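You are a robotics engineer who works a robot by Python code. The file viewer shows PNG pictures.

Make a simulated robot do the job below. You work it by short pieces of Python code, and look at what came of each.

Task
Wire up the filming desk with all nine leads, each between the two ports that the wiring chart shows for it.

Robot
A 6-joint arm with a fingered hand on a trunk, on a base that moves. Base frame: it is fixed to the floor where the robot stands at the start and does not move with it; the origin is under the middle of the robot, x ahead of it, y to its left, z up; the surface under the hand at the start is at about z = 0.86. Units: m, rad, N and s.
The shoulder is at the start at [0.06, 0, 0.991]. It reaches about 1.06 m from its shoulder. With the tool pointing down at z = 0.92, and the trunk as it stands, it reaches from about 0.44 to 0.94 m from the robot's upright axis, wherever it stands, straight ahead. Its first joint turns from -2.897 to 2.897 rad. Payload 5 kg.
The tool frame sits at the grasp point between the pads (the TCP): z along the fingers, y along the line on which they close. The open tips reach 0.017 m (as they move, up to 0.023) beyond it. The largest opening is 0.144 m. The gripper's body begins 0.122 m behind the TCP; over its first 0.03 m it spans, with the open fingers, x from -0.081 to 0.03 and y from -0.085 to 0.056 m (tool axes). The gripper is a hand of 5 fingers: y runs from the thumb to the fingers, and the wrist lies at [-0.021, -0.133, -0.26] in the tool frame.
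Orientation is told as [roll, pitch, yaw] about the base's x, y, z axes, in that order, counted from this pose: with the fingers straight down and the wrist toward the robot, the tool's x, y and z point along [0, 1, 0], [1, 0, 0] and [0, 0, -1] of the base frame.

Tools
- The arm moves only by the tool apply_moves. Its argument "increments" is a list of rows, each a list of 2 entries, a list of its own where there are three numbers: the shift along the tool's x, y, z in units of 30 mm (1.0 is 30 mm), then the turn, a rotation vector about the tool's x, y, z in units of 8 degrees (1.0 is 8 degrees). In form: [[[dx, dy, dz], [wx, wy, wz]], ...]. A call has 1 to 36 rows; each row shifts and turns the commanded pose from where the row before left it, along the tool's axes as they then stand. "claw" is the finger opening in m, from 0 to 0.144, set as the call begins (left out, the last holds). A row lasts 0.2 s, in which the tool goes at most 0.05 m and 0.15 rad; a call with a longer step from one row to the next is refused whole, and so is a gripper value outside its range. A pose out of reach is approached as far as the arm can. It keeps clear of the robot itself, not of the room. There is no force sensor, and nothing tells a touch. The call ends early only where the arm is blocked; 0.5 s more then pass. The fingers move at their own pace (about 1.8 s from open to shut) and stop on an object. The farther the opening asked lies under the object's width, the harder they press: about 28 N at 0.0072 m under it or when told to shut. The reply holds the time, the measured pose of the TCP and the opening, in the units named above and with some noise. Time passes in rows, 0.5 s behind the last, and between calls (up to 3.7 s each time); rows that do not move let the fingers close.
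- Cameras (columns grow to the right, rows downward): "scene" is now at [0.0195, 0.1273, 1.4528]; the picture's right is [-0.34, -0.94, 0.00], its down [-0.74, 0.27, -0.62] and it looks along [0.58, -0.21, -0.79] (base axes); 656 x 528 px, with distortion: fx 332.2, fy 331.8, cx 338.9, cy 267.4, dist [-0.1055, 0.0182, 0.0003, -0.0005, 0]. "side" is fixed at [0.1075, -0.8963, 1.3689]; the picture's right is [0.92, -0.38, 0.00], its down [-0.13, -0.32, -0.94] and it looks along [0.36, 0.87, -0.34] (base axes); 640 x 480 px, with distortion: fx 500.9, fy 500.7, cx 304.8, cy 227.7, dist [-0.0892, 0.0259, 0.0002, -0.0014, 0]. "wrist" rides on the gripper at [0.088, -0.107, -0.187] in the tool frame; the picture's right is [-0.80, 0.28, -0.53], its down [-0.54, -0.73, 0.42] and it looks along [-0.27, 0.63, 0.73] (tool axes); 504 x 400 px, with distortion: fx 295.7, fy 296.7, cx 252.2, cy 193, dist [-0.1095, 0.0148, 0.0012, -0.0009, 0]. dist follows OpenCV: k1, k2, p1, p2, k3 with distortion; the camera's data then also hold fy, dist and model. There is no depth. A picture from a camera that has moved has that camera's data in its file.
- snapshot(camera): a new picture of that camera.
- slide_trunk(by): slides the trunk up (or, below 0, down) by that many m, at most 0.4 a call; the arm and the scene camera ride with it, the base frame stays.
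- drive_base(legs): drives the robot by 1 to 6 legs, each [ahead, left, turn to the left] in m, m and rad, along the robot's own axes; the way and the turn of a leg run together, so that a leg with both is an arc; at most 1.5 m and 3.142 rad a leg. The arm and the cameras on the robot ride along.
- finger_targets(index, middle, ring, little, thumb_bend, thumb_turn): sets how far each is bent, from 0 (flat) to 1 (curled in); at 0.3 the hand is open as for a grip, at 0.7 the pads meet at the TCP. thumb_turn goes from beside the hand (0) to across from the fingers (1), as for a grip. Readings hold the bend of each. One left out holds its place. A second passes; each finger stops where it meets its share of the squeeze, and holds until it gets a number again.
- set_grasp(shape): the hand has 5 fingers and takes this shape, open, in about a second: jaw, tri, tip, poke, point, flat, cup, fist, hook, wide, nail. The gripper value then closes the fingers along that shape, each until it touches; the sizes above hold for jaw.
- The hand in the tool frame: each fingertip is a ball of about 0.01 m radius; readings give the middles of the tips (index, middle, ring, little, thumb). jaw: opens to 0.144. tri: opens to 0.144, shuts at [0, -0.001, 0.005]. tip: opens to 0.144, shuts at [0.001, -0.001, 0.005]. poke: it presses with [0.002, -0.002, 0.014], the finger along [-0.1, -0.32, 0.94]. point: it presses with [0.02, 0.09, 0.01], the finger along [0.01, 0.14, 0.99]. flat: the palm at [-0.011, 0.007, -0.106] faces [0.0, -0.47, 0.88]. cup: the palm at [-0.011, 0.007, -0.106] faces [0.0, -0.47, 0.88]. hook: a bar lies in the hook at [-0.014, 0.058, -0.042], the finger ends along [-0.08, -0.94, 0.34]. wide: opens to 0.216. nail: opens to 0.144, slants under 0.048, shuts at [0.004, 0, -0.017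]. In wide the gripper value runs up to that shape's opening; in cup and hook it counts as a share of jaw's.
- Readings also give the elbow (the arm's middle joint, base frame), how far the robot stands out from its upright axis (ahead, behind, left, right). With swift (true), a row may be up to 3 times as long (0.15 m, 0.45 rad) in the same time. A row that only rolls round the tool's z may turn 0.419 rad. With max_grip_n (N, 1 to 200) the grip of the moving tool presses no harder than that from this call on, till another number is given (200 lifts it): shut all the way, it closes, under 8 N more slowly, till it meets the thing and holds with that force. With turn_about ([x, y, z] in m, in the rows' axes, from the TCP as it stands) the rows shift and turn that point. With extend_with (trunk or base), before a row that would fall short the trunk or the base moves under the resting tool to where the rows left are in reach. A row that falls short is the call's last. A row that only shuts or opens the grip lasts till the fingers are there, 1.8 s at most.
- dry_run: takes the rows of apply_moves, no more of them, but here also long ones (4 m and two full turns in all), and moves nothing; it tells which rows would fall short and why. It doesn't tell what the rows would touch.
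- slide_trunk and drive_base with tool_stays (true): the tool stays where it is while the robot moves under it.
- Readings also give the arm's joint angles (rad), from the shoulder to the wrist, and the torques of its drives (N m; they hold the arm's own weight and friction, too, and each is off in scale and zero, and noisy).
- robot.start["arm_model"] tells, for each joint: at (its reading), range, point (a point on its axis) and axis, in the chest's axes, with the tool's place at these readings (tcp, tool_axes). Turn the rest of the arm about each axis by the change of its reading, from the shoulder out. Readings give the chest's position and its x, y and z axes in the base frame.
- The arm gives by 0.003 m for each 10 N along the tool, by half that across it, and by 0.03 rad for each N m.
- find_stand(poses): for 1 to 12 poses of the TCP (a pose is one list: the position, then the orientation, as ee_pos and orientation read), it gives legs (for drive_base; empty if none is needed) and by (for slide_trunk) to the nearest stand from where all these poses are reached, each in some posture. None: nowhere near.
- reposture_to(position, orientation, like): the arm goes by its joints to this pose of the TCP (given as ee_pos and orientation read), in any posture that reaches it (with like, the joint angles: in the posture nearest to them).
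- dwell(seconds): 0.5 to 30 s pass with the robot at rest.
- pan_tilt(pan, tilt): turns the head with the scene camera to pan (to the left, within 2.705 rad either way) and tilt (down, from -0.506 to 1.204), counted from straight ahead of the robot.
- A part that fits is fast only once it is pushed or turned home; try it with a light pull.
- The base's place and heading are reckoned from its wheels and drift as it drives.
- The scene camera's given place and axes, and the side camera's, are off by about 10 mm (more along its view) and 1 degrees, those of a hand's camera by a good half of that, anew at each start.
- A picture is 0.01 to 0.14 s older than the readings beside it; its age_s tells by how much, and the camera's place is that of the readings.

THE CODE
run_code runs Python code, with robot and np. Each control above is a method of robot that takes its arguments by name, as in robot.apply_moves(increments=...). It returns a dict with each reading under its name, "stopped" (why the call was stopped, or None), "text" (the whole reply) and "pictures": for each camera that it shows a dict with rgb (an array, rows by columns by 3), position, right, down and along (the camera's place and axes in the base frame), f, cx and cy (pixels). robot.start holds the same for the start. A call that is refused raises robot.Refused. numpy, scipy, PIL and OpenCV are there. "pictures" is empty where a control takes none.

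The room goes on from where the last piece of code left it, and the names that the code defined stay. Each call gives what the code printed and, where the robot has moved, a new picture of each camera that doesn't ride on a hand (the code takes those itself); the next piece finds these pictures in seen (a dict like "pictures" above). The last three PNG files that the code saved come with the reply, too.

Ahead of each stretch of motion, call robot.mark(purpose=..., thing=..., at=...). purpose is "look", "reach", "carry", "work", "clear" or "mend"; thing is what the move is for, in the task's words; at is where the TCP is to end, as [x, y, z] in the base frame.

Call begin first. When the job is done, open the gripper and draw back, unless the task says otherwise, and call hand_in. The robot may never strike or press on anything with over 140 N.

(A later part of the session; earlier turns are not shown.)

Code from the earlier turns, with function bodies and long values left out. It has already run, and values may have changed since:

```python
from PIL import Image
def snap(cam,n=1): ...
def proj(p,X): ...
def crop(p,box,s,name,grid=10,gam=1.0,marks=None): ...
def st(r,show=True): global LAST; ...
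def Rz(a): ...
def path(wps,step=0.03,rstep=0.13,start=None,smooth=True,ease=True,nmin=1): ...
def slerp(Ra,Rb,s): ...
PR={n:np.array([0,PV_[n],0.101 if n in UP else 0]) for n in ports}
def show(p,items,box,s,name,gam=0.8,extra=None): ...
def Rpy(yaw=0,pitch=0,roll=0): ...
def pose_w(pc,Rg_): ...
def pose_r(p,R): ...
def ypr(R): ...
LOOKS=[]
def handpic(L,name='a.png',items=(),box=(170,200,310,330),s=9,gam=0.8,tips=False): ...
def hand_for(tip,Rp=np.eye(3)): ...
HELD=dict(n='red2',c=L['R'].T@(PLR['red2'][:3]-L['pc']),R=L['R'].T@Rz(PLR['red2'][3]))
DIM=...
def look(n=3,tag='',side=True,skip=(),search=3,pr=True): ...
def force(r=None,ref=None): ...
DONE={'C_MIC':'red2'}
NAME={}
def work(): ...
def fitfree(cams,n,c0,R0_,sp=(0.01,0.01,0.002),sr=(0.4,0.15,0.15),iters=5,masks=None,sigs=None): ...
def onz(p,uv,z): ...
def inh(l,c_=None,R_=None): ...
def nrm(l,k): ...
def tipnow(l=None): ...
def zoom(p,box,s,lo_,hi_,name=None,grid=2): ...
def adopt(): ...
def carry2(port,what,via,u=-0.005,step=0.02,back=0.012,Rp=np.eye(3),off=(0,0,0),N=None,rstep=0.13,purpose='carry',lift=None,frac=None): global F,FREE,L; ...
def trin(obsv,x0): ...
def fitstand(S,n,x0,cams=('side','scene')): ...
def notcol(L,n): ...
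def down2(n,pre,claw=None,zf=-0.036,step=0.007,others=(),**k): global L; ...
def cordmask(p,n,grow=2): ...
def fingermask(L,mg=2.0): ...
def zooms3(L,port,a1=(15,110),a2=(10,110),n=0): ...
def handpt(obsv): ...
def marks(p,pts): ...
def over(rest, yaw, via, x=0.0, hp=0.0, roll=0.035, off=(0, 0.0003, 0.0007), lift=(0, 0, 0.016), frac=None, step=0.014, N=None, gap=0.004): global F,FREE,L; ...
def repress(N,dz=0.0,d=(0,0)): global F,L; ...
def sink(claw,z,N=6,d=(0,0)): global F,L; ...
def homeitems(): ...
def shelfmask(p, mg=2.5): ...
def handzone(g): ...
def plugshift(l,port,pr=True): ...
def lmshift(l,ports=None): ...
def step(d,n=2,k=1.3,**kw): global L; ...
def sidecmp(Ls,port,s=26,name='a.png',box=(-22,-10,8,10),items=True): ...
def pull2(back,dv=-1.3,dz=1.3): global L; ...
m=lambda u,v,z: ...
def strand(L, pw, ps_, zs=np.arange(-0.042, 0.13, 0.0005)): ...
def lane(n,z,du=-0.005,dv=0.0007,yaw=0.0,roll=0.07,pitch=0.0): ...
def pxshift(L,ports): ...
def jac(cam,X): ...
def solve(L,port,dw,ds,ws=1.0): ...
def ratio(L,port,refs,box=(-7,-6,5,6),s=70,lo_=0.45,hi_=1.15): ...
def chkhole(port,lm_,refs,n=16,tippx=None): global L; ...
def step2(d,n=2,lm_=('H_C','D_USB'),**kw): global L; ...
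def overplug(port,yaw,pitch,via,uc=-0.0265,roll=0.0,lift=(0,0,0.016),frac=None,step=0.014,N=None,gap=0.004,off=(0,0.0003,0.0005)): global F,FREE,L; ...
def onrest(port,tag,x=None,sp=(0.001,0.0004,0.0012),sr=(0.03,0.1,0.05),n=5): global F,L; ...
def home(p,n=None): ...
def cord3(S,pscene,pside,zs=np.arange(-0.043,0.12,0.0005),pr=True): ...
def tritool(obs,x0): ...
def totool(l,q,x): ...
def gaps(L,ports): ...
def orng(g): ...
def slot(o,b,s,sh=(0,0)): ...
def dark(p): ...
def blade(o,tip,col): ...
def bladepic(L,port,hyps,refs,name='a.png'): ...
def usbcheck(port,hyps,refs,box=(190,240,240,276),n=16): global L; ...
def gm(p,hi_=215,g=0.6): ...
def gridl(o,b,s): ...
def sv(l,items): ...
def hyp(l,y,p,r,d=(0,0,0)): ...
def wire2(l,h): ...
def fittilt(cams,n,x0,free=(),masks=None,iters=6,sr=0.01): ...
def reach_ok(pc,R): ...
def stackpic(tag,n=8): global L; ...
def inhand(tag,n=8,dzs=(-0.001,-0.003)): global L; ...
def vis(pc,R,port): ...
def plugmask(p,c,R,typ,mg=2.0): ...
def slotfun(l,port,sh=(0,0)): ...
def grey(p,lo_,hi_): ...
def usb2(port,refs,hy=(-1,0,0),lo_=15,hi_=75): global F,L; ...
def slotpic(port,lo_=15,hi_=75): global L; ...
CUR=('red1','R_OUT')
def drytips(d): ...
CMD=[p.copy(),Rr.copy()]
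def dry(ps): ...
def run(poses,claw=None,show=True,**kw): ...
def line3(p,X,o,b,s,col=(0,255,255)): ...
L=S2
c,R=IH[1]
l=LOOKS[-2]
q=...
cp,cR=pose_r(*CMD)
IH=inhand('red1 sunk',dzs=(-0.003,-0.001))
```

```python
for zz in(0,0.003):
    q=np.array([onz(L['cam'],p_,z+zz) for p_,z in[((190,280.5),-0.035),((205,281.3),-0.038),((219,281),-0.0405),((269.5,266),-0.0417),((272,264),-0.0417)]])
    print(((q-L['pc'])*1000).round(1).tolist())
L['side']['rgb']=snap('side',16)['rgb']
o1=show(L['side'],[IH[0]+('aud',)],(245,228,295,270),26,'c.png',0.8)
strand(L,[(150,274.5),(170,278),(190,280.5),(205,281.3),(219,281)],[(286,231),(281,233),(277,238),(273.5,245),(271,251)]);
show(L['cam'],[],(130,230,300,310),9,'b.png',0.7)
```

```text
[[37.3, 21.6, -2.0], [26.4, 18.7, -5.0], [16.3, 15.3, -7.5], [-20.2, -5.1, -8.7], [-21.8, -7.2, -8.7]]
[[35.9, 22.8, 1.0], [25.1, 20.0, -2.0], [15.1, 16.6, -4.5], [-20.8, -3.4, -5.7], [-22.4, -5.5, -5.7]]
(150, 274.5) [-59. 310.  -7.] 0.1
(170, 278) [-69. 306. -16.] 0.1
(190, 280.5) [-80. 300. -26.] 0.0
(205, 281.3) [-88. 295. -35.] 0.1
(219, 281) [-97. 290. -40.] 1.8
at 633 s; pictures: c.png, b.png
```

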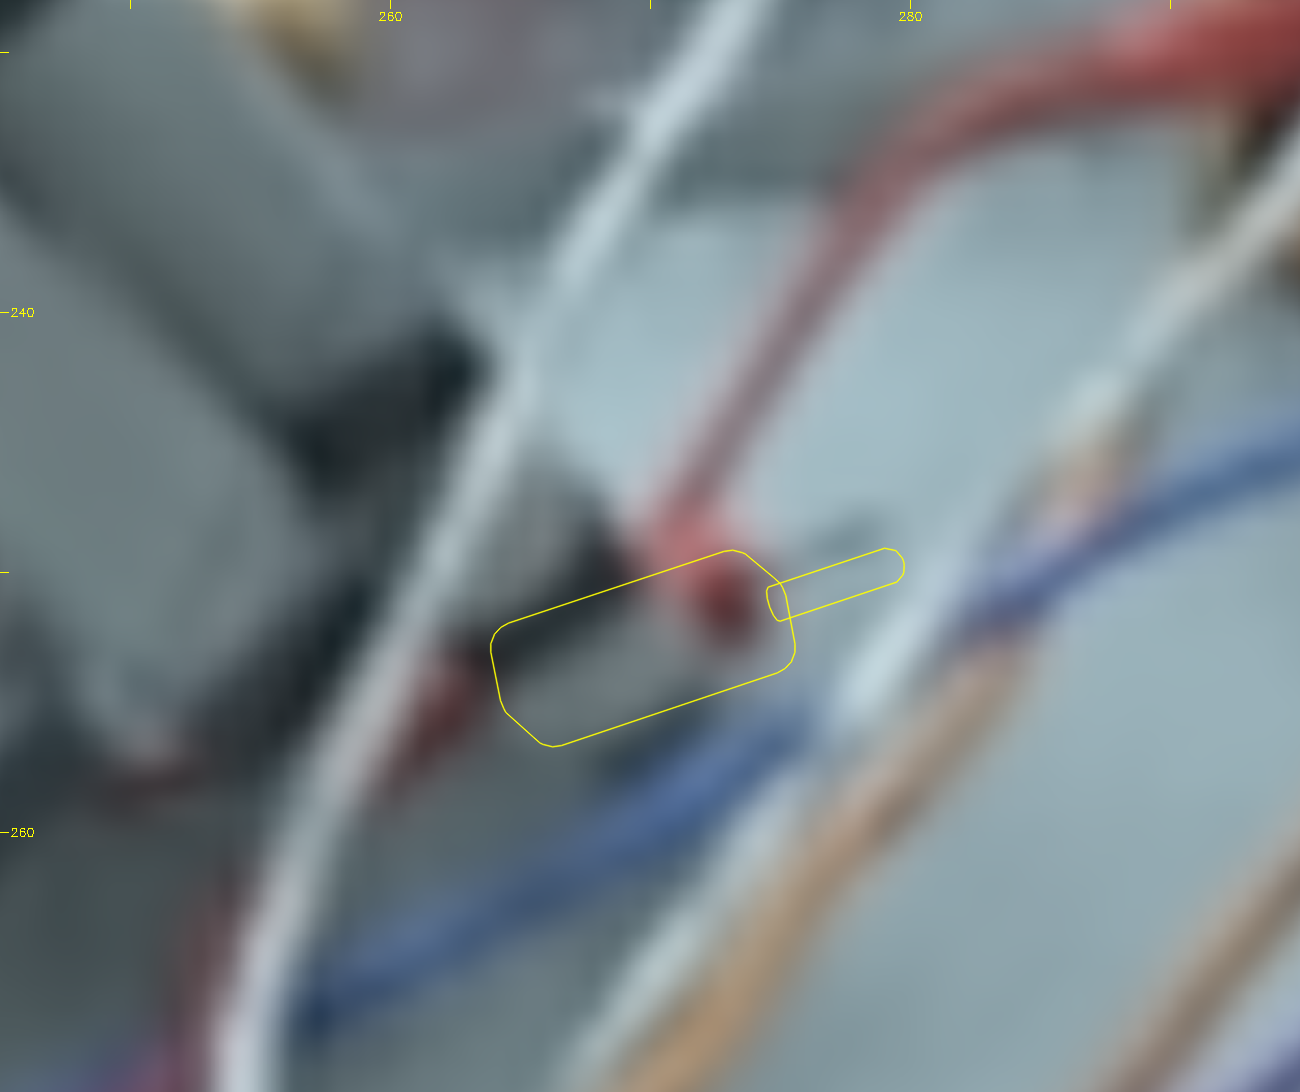

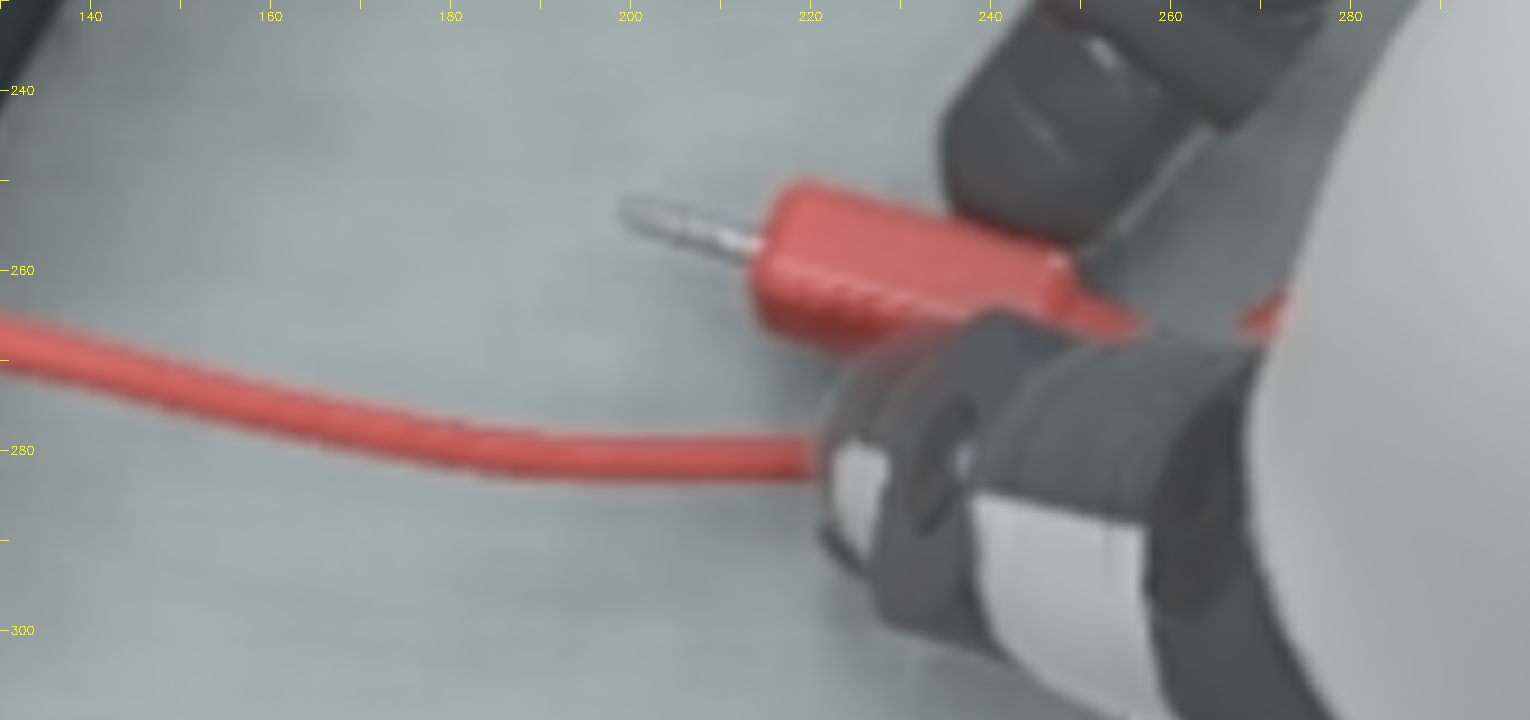

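```python
cp,cR=pose_r(*CMD)
run([pose_w(np.r_[cp[:2]+[du/1000,0],z/1000],Rpy(0,pt_,0.06)) for du,z,pt_ in((-0.3,-34.2,-0.04),(-0.6,-35.6,-0.06))],show=False)
HELD['R']=Rpy(-0.04,-0.02,-0.06)
IH=inhand('red1 sunk',dzs=(-0.003,-0.001));print((L['tips']*1000).round(1).tolist())
```

```text
look red1 sunk 0 ports; pinch [-115.4  274.5  -34.1] ypr [ 0.002 -0.065  0.063] | vs cmd [-0.8 -0.1  1.5] [ 0.002 -0.005  0.003] tipdist 30.0
[-0.2  0.3 -2.6] 0.0049 [0.0012, 0.0129, 0.0073] [0.0014, -0.0171, 0.0056]
red1 c [-105.3  273.8  -36.4] ypr [-0.064 -0.193 -0.025] sd [0.14 0.15 0.2  0.03 0.05 0.04] cost/n 2.5
   in hand [ 9.9 -1.  -3. ] [-0.058 -0.132 -0.092] tips [[-7.0, -13.8, 2.5], [-8.2, 16.1, 5.1]]
red1 c [-106.3  275.   -34.5] ypr [-0.075 -0.18  -0.02 ] sd [0.14 0.14 0.2  0.02 0.05 0.04] cost/n 2.5
   in hand [ 9.1  0.3 -1. ] [-0.069 -0.12  -0.088] tips [[-6.2, -14.9, 0.3], [-7.7, 15.0, 2.8]]
[[-113.6, 260.5, -34.9], [-113.2, 290.6, -33.4]]
at 633 s; pictures: scene, side, a.png
```

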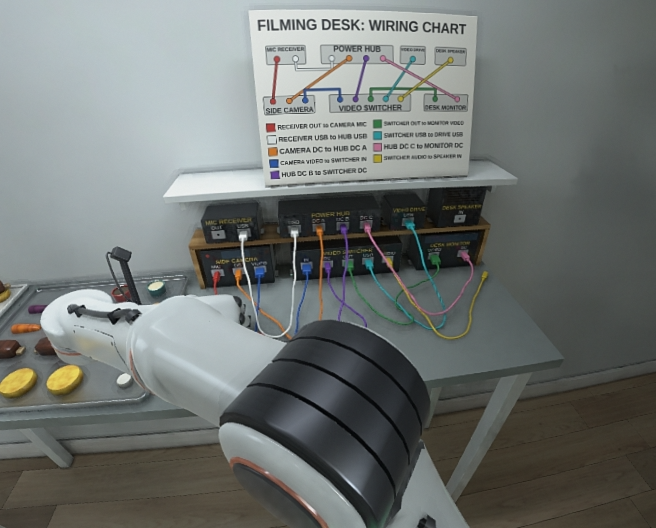

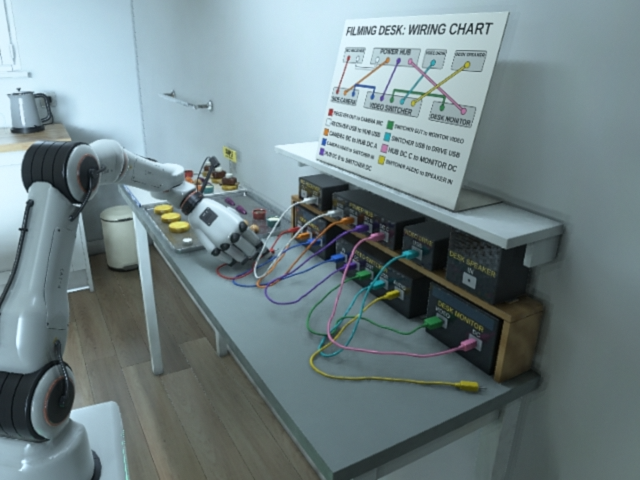

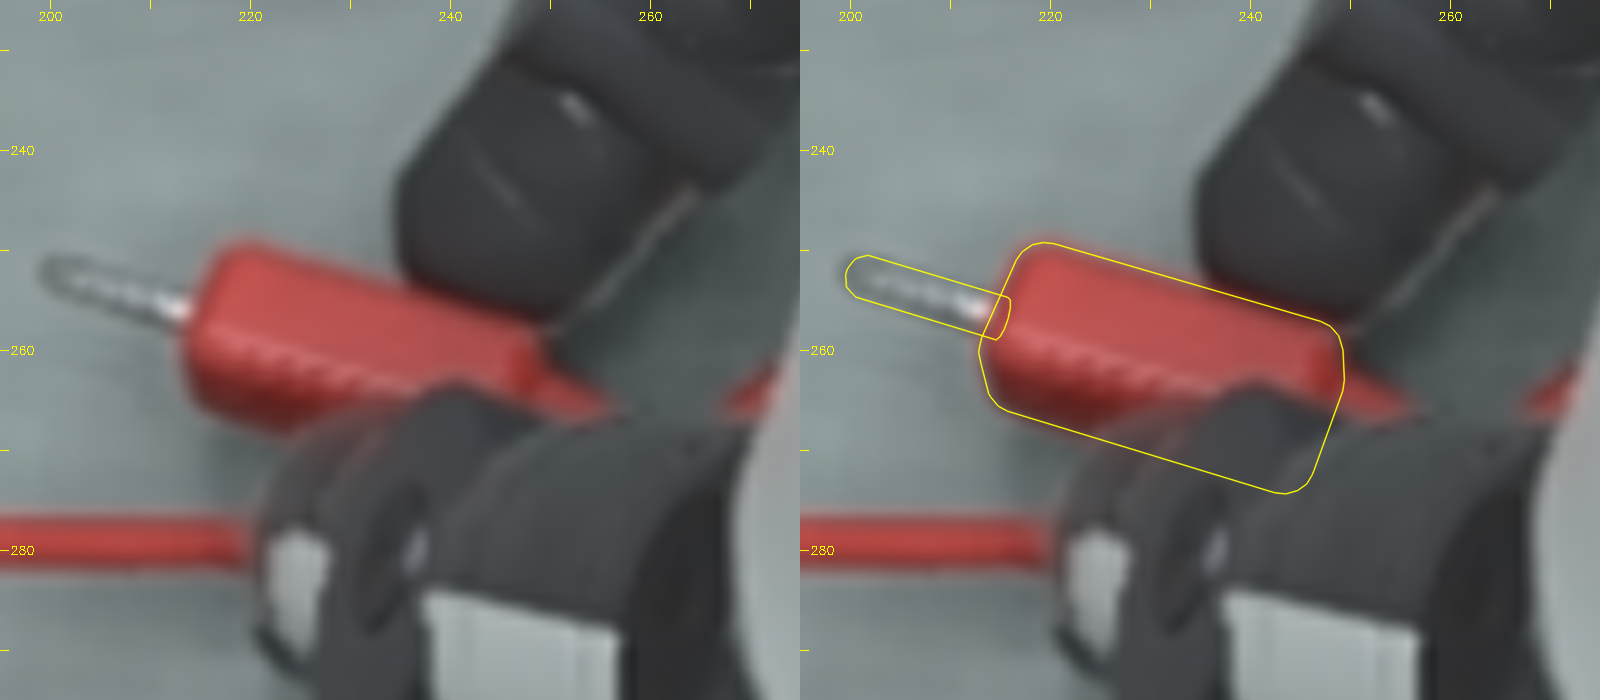

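```python
REFS=[dict(side=snap('side',16))]
c=(IH[0][0]+IH[1][0])/2;F=dict(c=c,R=IH[1][1],d=np.array(DIM['aud']));adopt()
Rp=Rpy(0.015,-0.07,-0.06)
pt,Rt=hand_for(PR['R_OUT']+[-0.005,0,0],Rp);print(pt*1000,ypr(Rt),vis(pt,Rt,'R_OUT'))
cp,cR=pose_r(*CMD)
print(dry(path([pose_w(m(-100,305,30),cR),pose_w(m(-72,301,88),Rt),pose_w(pt,Rt),pose_w(pt+m(24,0,0),Rpy(0.06,0.12,0.03))],step=0.03)))
carry2('R_OUT',NAME['red1']+' to the receiver OUT port',[m(-100,305,30),m(-72,301,88)],Rp=Rp,N=15,lift=[0,0.003,0.02],off=m(-0.5,0,-1.0),frac=[0.4,0.9],step=0.022)
```

```text
in hand [ 9.5 -0.3 -2. ] [-0.069 -0.12  -0.088]
[-41.745  287.0233 101.533 ] [0.0869 0.0474 0.0313] (array([ 4.9, 13. ]), array([-101.,  396.,  304.]))
every row is in reach
rows 14 camera gap 104.6
look red1 pre 0 ports; pinch [-42.7 286.5 100.9] ypr [0.084 0.047 0.034] | vs cmd [-0.5 -0.5  0.4] [-0.003  0.     0.003] tipdist 28.0
[] 0.0055 [0.0011, 0.0128, 0.0057] [0.0003, -0.0152, 0.0044] [0. 0. 0.]
fit c [-34.1 287.3  98.3] ypr [ 0.052 -0.014 -0.063] TIP [ -6.7 288.7  98.6] d [-0.6  0.2 -0.1] [ 0.044  0.054 -0.003] [0. 0. 0.] cost 24.4 sd [0.3  0.31 0.58 0.01 0.03 0.03]
tip by calibration [-6.  -0.6 -0.6] by picture [-6.7  0.7 -2.4]
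at 637 s; pictures: scene, side, a.png
```

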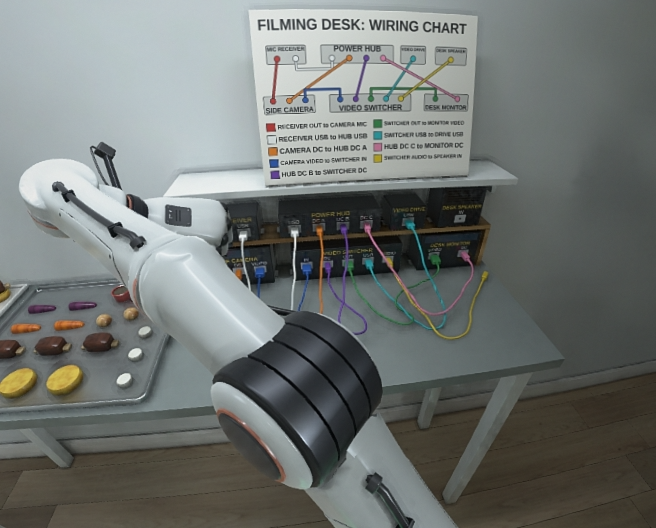

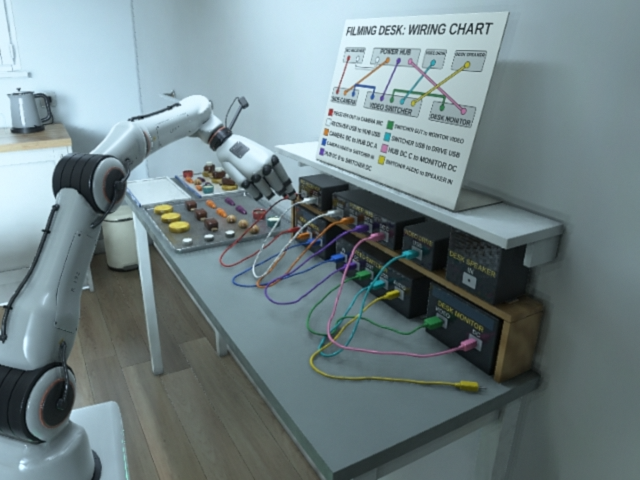

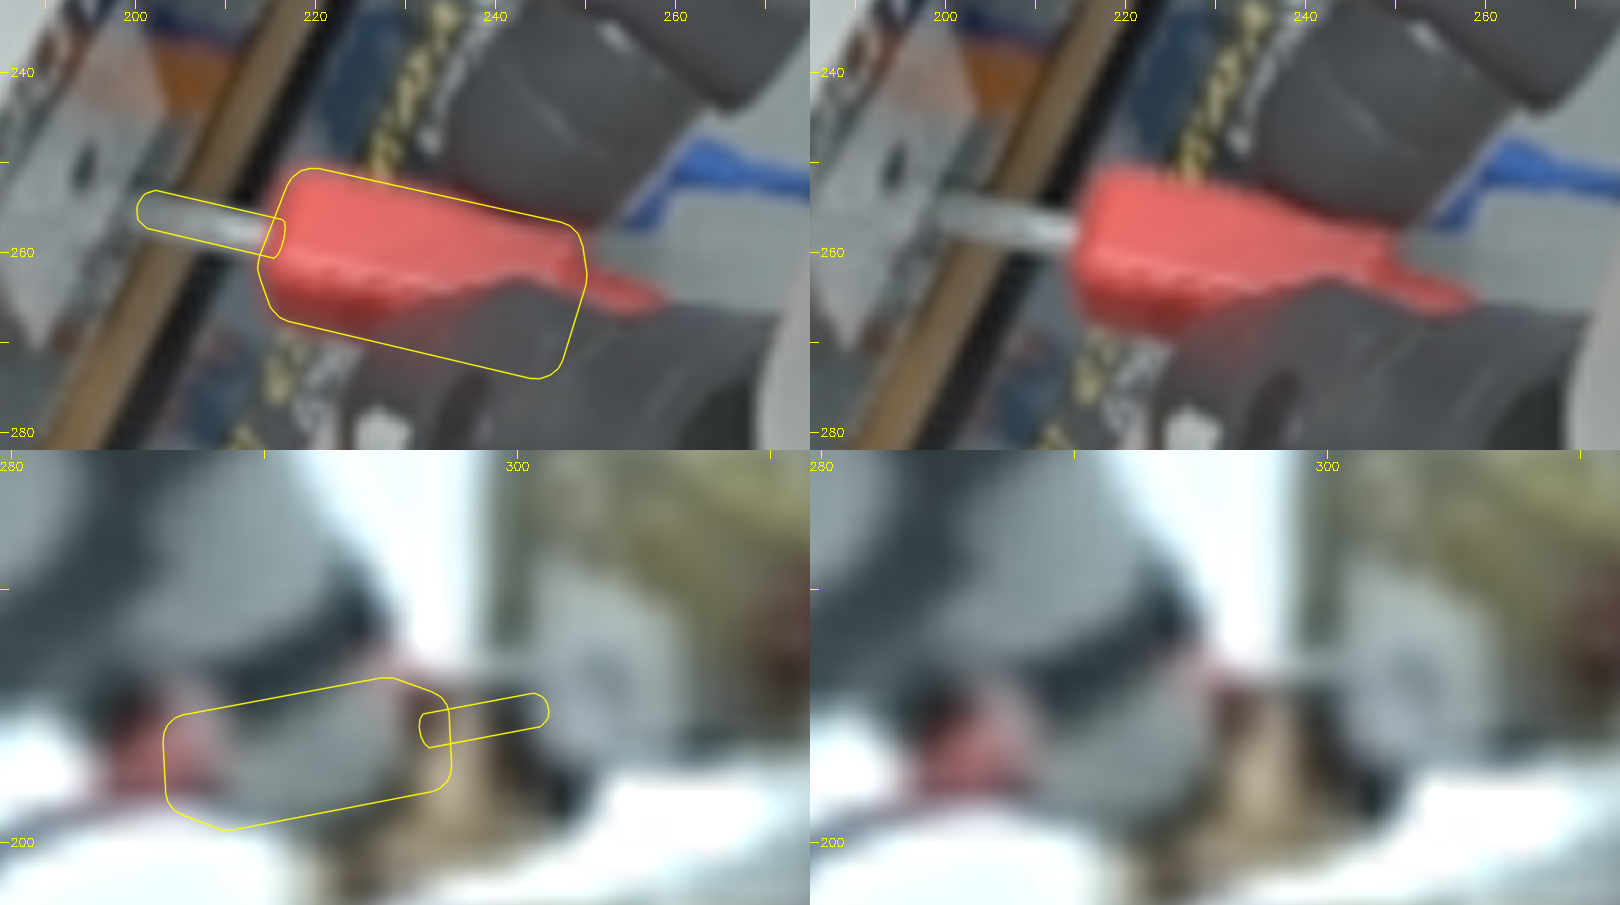

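```python
def pinpic(port,refs,a=(25,110),n=16):
    global L
    L=look(n,CUR[0]+' zoom',skip=tuple(DONE)+(port,),pr=False);L['side']['rgb']=snap('side',32)['rgb']
    c=proj(L['cam'],PR[port])[0];print('hole px by model',c.round(2),'side',proj(L['side'],PR[port])[0].round(2));c=c.round()
    box=(c[0]-8,c[1]-10,c[0]+26,c[1]+14)
    o1=crop(grey(L['cam'],*a),np.array(box,float),24,None,grid=2);o2=crop(nrm(L,1.4),np.array(box,float),24,None,grid=2)
    Image.fromarray(np.hstack([o1,o2])).save('b.png')
    a_,b_,q,rf,o0=ratio(L,port,refs,box=(-12,-5,4,6),s=50,lo_=0.5,hi_=1.5);print(o0);print(q)
    c0=proj(L['side'],PR[port])[0].round();bx=np.tile(c0,2)+(-12,-5,4,6)
    c_=zoom(L['side'],bx,50,20,170)
    d=dict(L['side']);d['rgb']=np.clip(128+2.5*(L['side']['rgb']-np.mean([l['side']['rgb'] for l in refs],0)),0,255)
    Image.fromarray(np.vstack([np.hstack([a_,b_]),np.hstack([crop(d,bx,50,None,grid=1),c_])])).save('a.png')
    J=np.array([[proj(p,PR[port]+e_*0.001)[0]-proj(p,PR[port])[0] for e_ in np.eye(3)] for p in(L['cam'],L['side'])]);print('J wrist',J[0].round(2).tolist(),'side',J[1].round(2).tolist());return J
JJ=pinpic('R_OUT',REFS)
```

```text
hole px by model [192.99 250.57] side [303.58 193.5 ]
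(304, 193)
[[1.18 1.08 0.95 0.94 1.   1.03 1.09 1.13]
 [1.16 1.02 0.94 0.93 0.98 1.02 1.04 1.07]
 [1.14 0.99 0.92 0.93 0.97 1.   0.98 0.97]
 [1.31 1.24 0.97 0.95 0.96 0.99 0.97 0.98]
 [1.65 1.67 1.01 0.92 0.92 0.94 0.96 0.97]
 [0.88 0.99 0.87 0.89 0.94 0.91 0.91 0.95]
 [0.72 0.73 0.88 0.93 0.95 0.9  0.9  0.98]
 [0.94 0.86 0.92 0.95 0.95 0.9  0.88 0.93]
 [1.07 0.96 0.92 0.95 0.98 1.   1.   1.04]]
J wrist [[-1.07, -0.3], [-0.54, 0.99], [-0.25, -0.68]] side [[0.35, -0.05], [-0.19, -0.1], [0.0, -0.38]]
at 637 s; pictures: b.png, a.png
```

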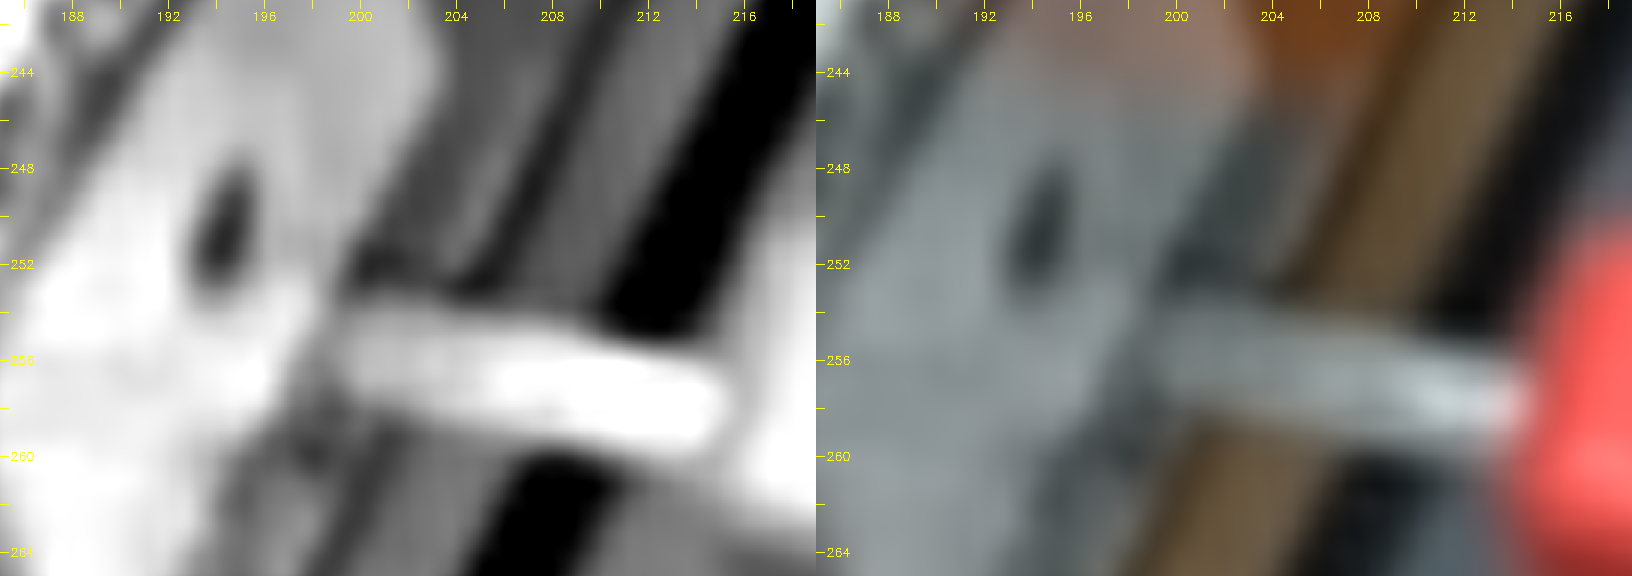

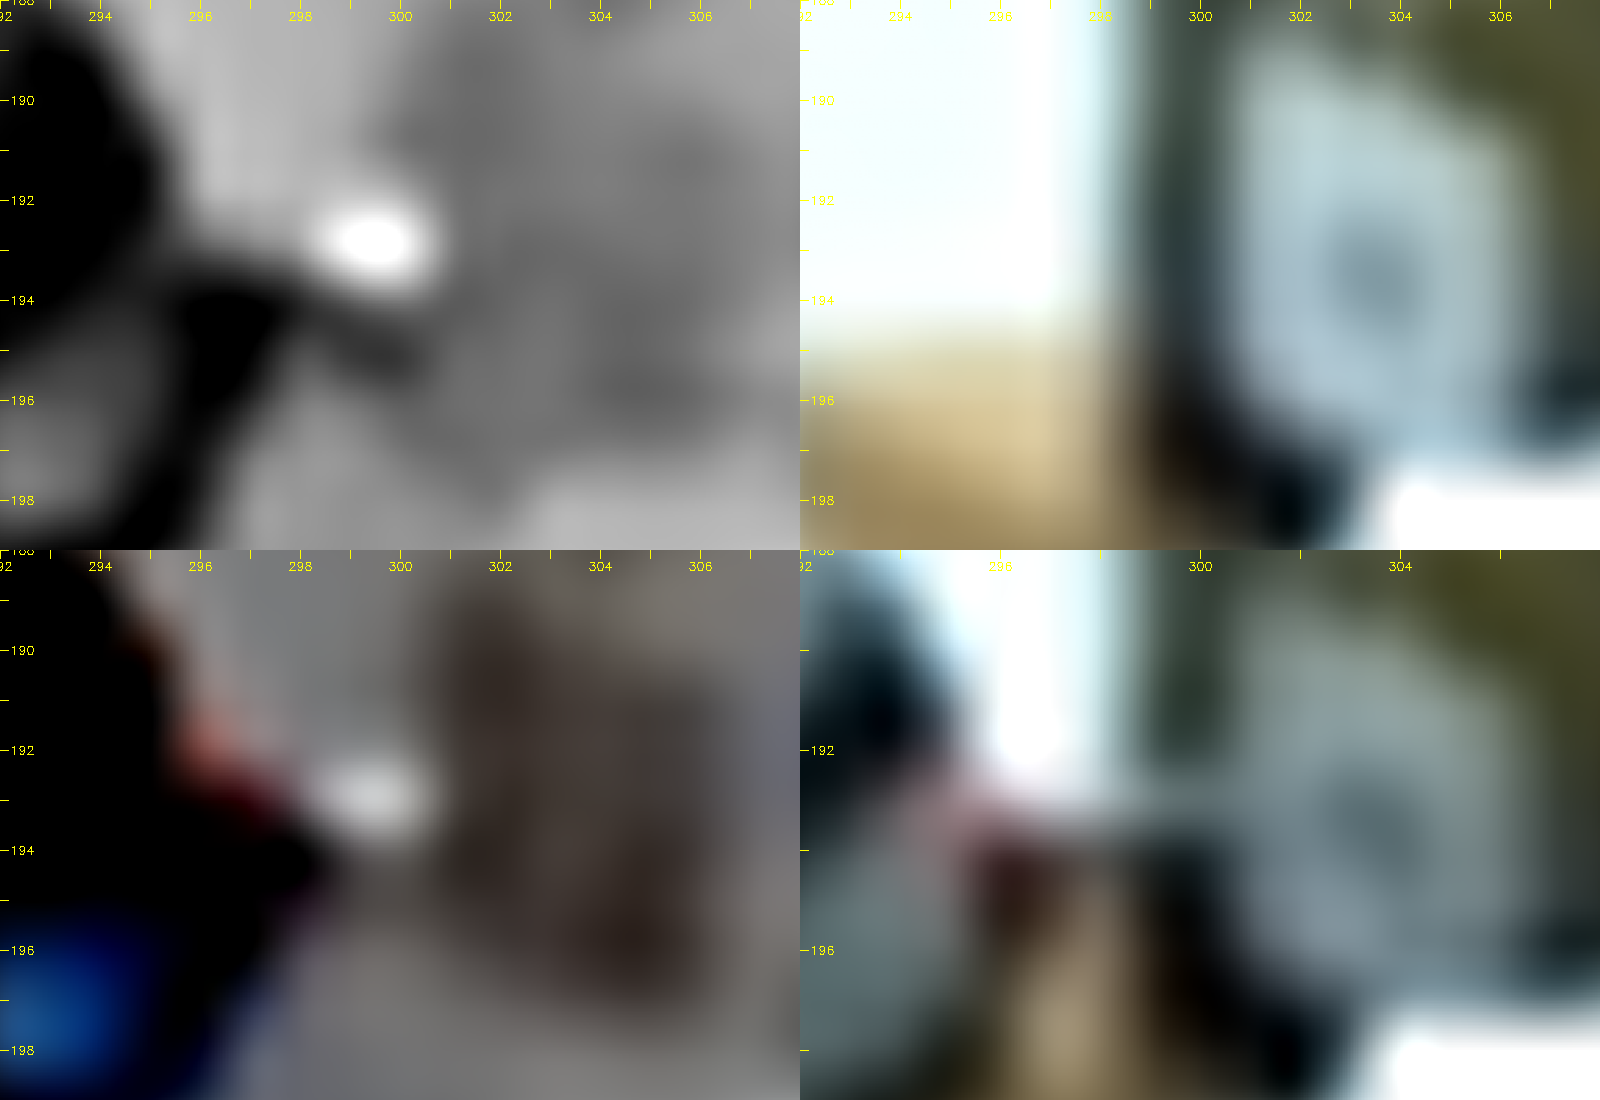

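```python
c,R=fitfree([L['cam']],'red1',F['c'],Rpy(0.1,-0.01,-0.06),sp=(0.01,0.01,0.0003),sr=(0.1,0.01,0.05),masks=[fingermask(L,0.5)])
F=dict(c=c,R=R,d=np.array(DIM['aud']));adopt();print(proj(L['cam'],tipnow()))
cp,cR=pose_r(*CMD);o=tipnow()+(cp-L['pc']);Q=Rpy(-0.055,-0.018,0);p1=o+Q@(cp-o)
run([pose_w(cp+(p1-cp)*f+m(u,-3.5*f,-1.1*f),slerp(cR,Q@cR,f)) for u,f in((1.2,0.5),(3,1),(4.6,1))],show=False)
print(force())
JJ=pinpic('R_OUT',REFS);print((L['pc']*1000).round(1),ypr(L['R']).round(3),proj(L['cam'],tipnow()))
```

```text
red1 c [-34.2 287.4  98.3] ypr [ 0.058 -0.015 -0.069] sd [0.16 0.19 0.29 0.01 0.01 0.03] cost/n 2.1
in hand [ 8.7  0.1 -2.2] [-0.024 -0.063 -0.102]
[[200.3496 255.0858]]
[ 0.4  0.1 -0.2]
hole px by model [196.2  255.31] side [303.58 193.5 ]
(304, 193)
[[1.28 1.2  1.07 1.02 1.02 1.03 1.14 1.21]
 [1.29 1.15 1.04 0.99 0.96 0.98 1.08 1.15]
 [1.3  1.08 1.01 0.99 0.95 0.95 1.01 1.04]
 [1.26 1.02 0.98 0.96 0.92 0.93 0.98 1.  ]
 [1.29 1.4  1.   0.9  0.92 0.93 0.93 0.96]
 [1.5  2.13 1.2  0.98 0.92 0.9  0.9  0.92]
 [0.98 1.46 0.94 0.91 0.91 0.91 0.92 0.93]
 [0.64 1.03 0.86 0.9  0.94 0.93 0.9  0.88]
 [0.74 1.05 0.88 0.92 1.01 1.07 1.06 1.09]]
J wrist [[-1.12, -0.25], [-0.49, 1.03], [-0.26, -0.68]] side [[0.35, -0.05], [-0.19, -0.1], [0.0, -0.38]]
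[-38.  284.7  99.8] [0.037 0.031 0.029] [[200.3496 255.0858]]
at 638 s; pictures: scene, side, b.png, a.png
```

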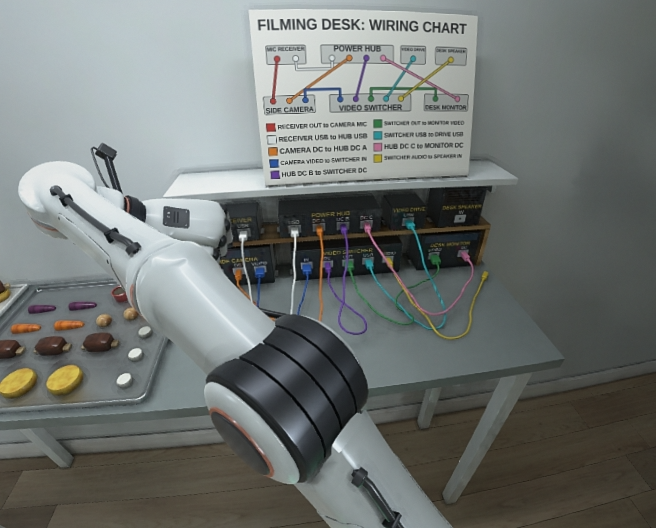

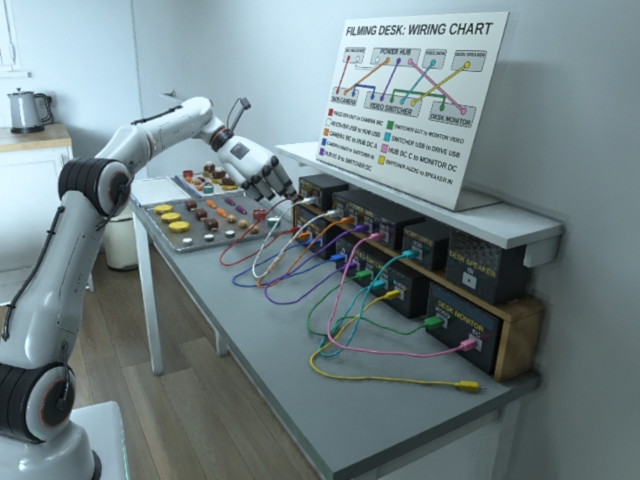

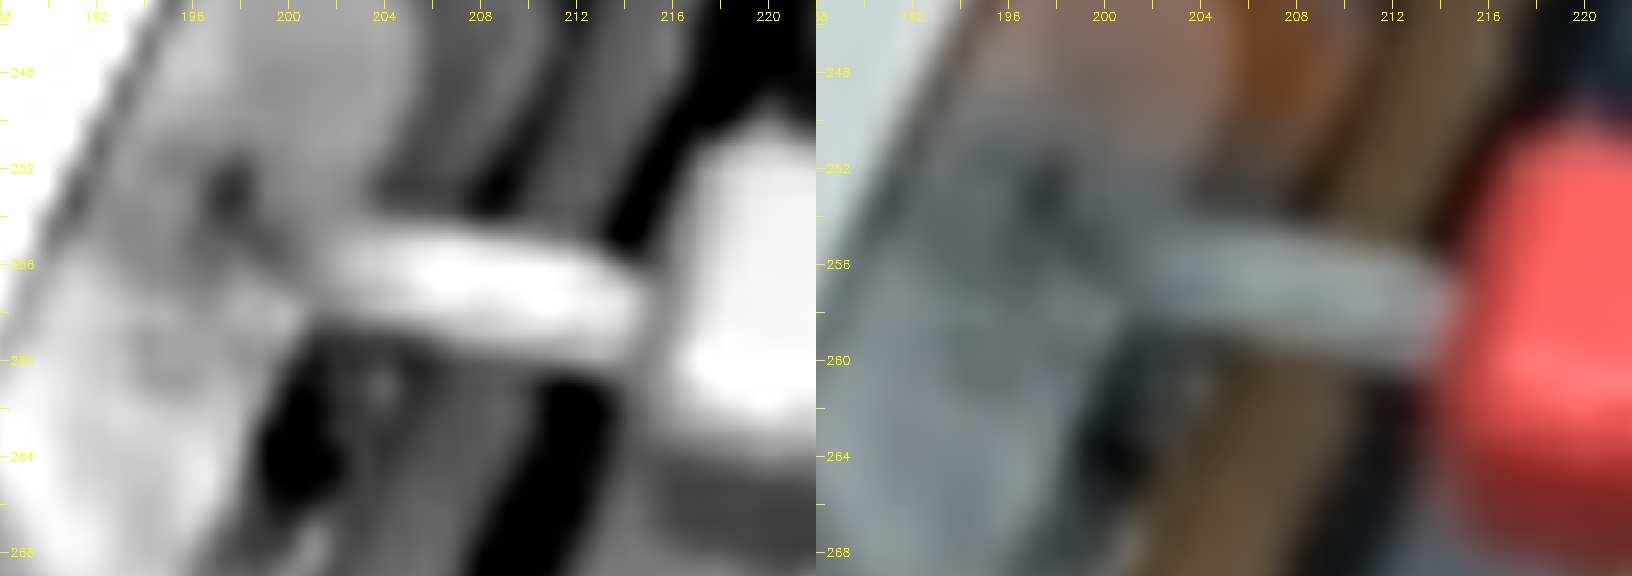

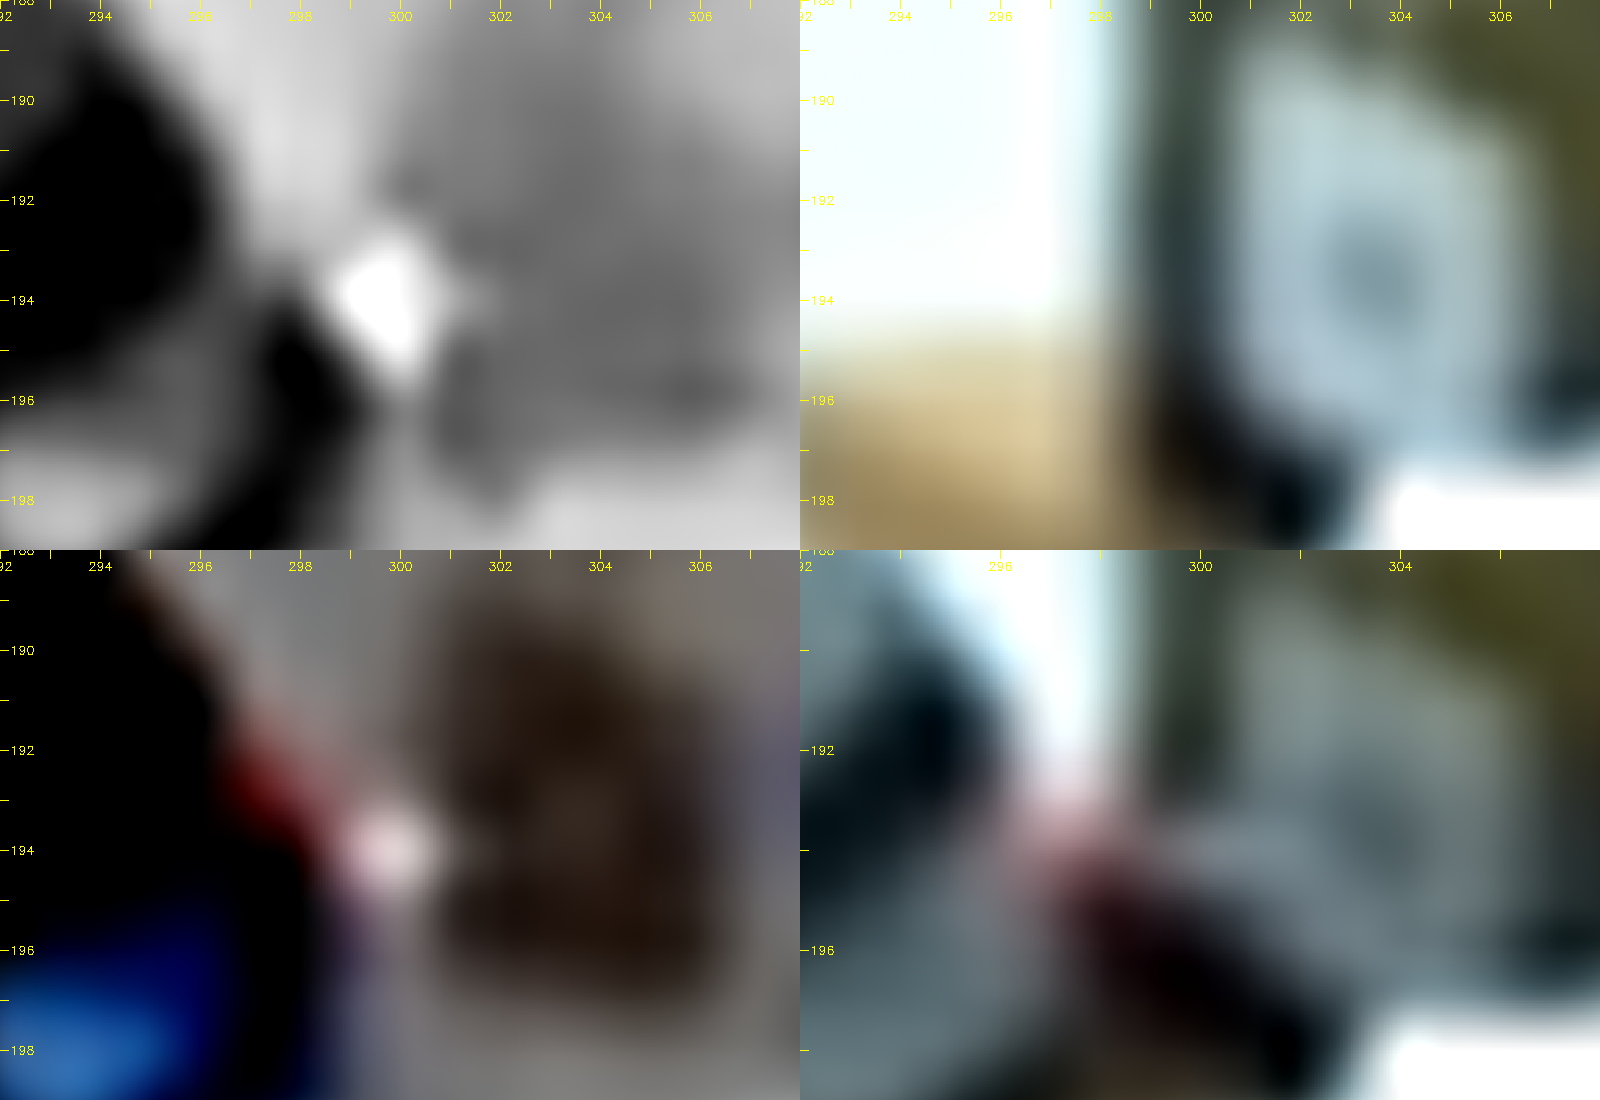

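```python
work();FREE=LAST
cp,cR=pose_r(*CMD)
run([pose_w(cp+m(u,-0.15,0.7),cR) for u in(0.8,2.6,4.4)],show=False)
print(force(),LAST['gripper_width'],LAST['fingertips'][0],LAST['fingertips'][4])
JJ=pinpic('R_OUT',REFS);print((L['pc']*1000).round(1),((L['pc']-L['cmd'][0])*1000).round(1),ypr(L['R']).round(3))
handpic(L,'c.png',items=[inh(L)],box=(185,232,275,282),s=12)
```

```text
[0.4 0.3 0.7] 0.0054 [0.0011, 0.0128, 0.0057] [0.0003, -0.0152, 0.0044]
hole px by model [200.68 256.29] side [303.58 193.5 ]
(304, 193)
[[1.45 1.27 1.13 1.11 1.12 1.08 1.2  1.32]
 [1.47 1.25 1.11 1.09 1.08 1.07 1.09 1.19]
 [1.29 1.22 1.08 1.07 1.04 1.04 1.   1.03]
 [1.06 1.2  1.04 1.04 0.99 0.99 0.98 1.  ]
 [1.29 1.3  0.95 0.92 0.89 0.97 1.02 0.98]
 [1.32 1.26 0.73 0.62 0.68 0.93 1.   1.  ]
 [1.24 1.12 0.77 0.78 0.83 0.97 1.   1.02]
 [1.47 1.45 0.97 0.92 0.9  0.97 0.99 1.  ]
 [1.59 1.84 1.14 0.92 1.   1.14 1.15 1.21]]
J wrist [[-1.13, -0.26], [-0.48, 1.04], [-0.25, -0.68]] side [[0.35, -0.05], [-0.19, -0.1], [0.0, -0.38]]
[-33.6 284.1  98.8] [-0.2 -1.2 -0.7] [0.037 0.032 0.031]
at 639 s; pictures: scene, side, b.png, a.png, c.png
```

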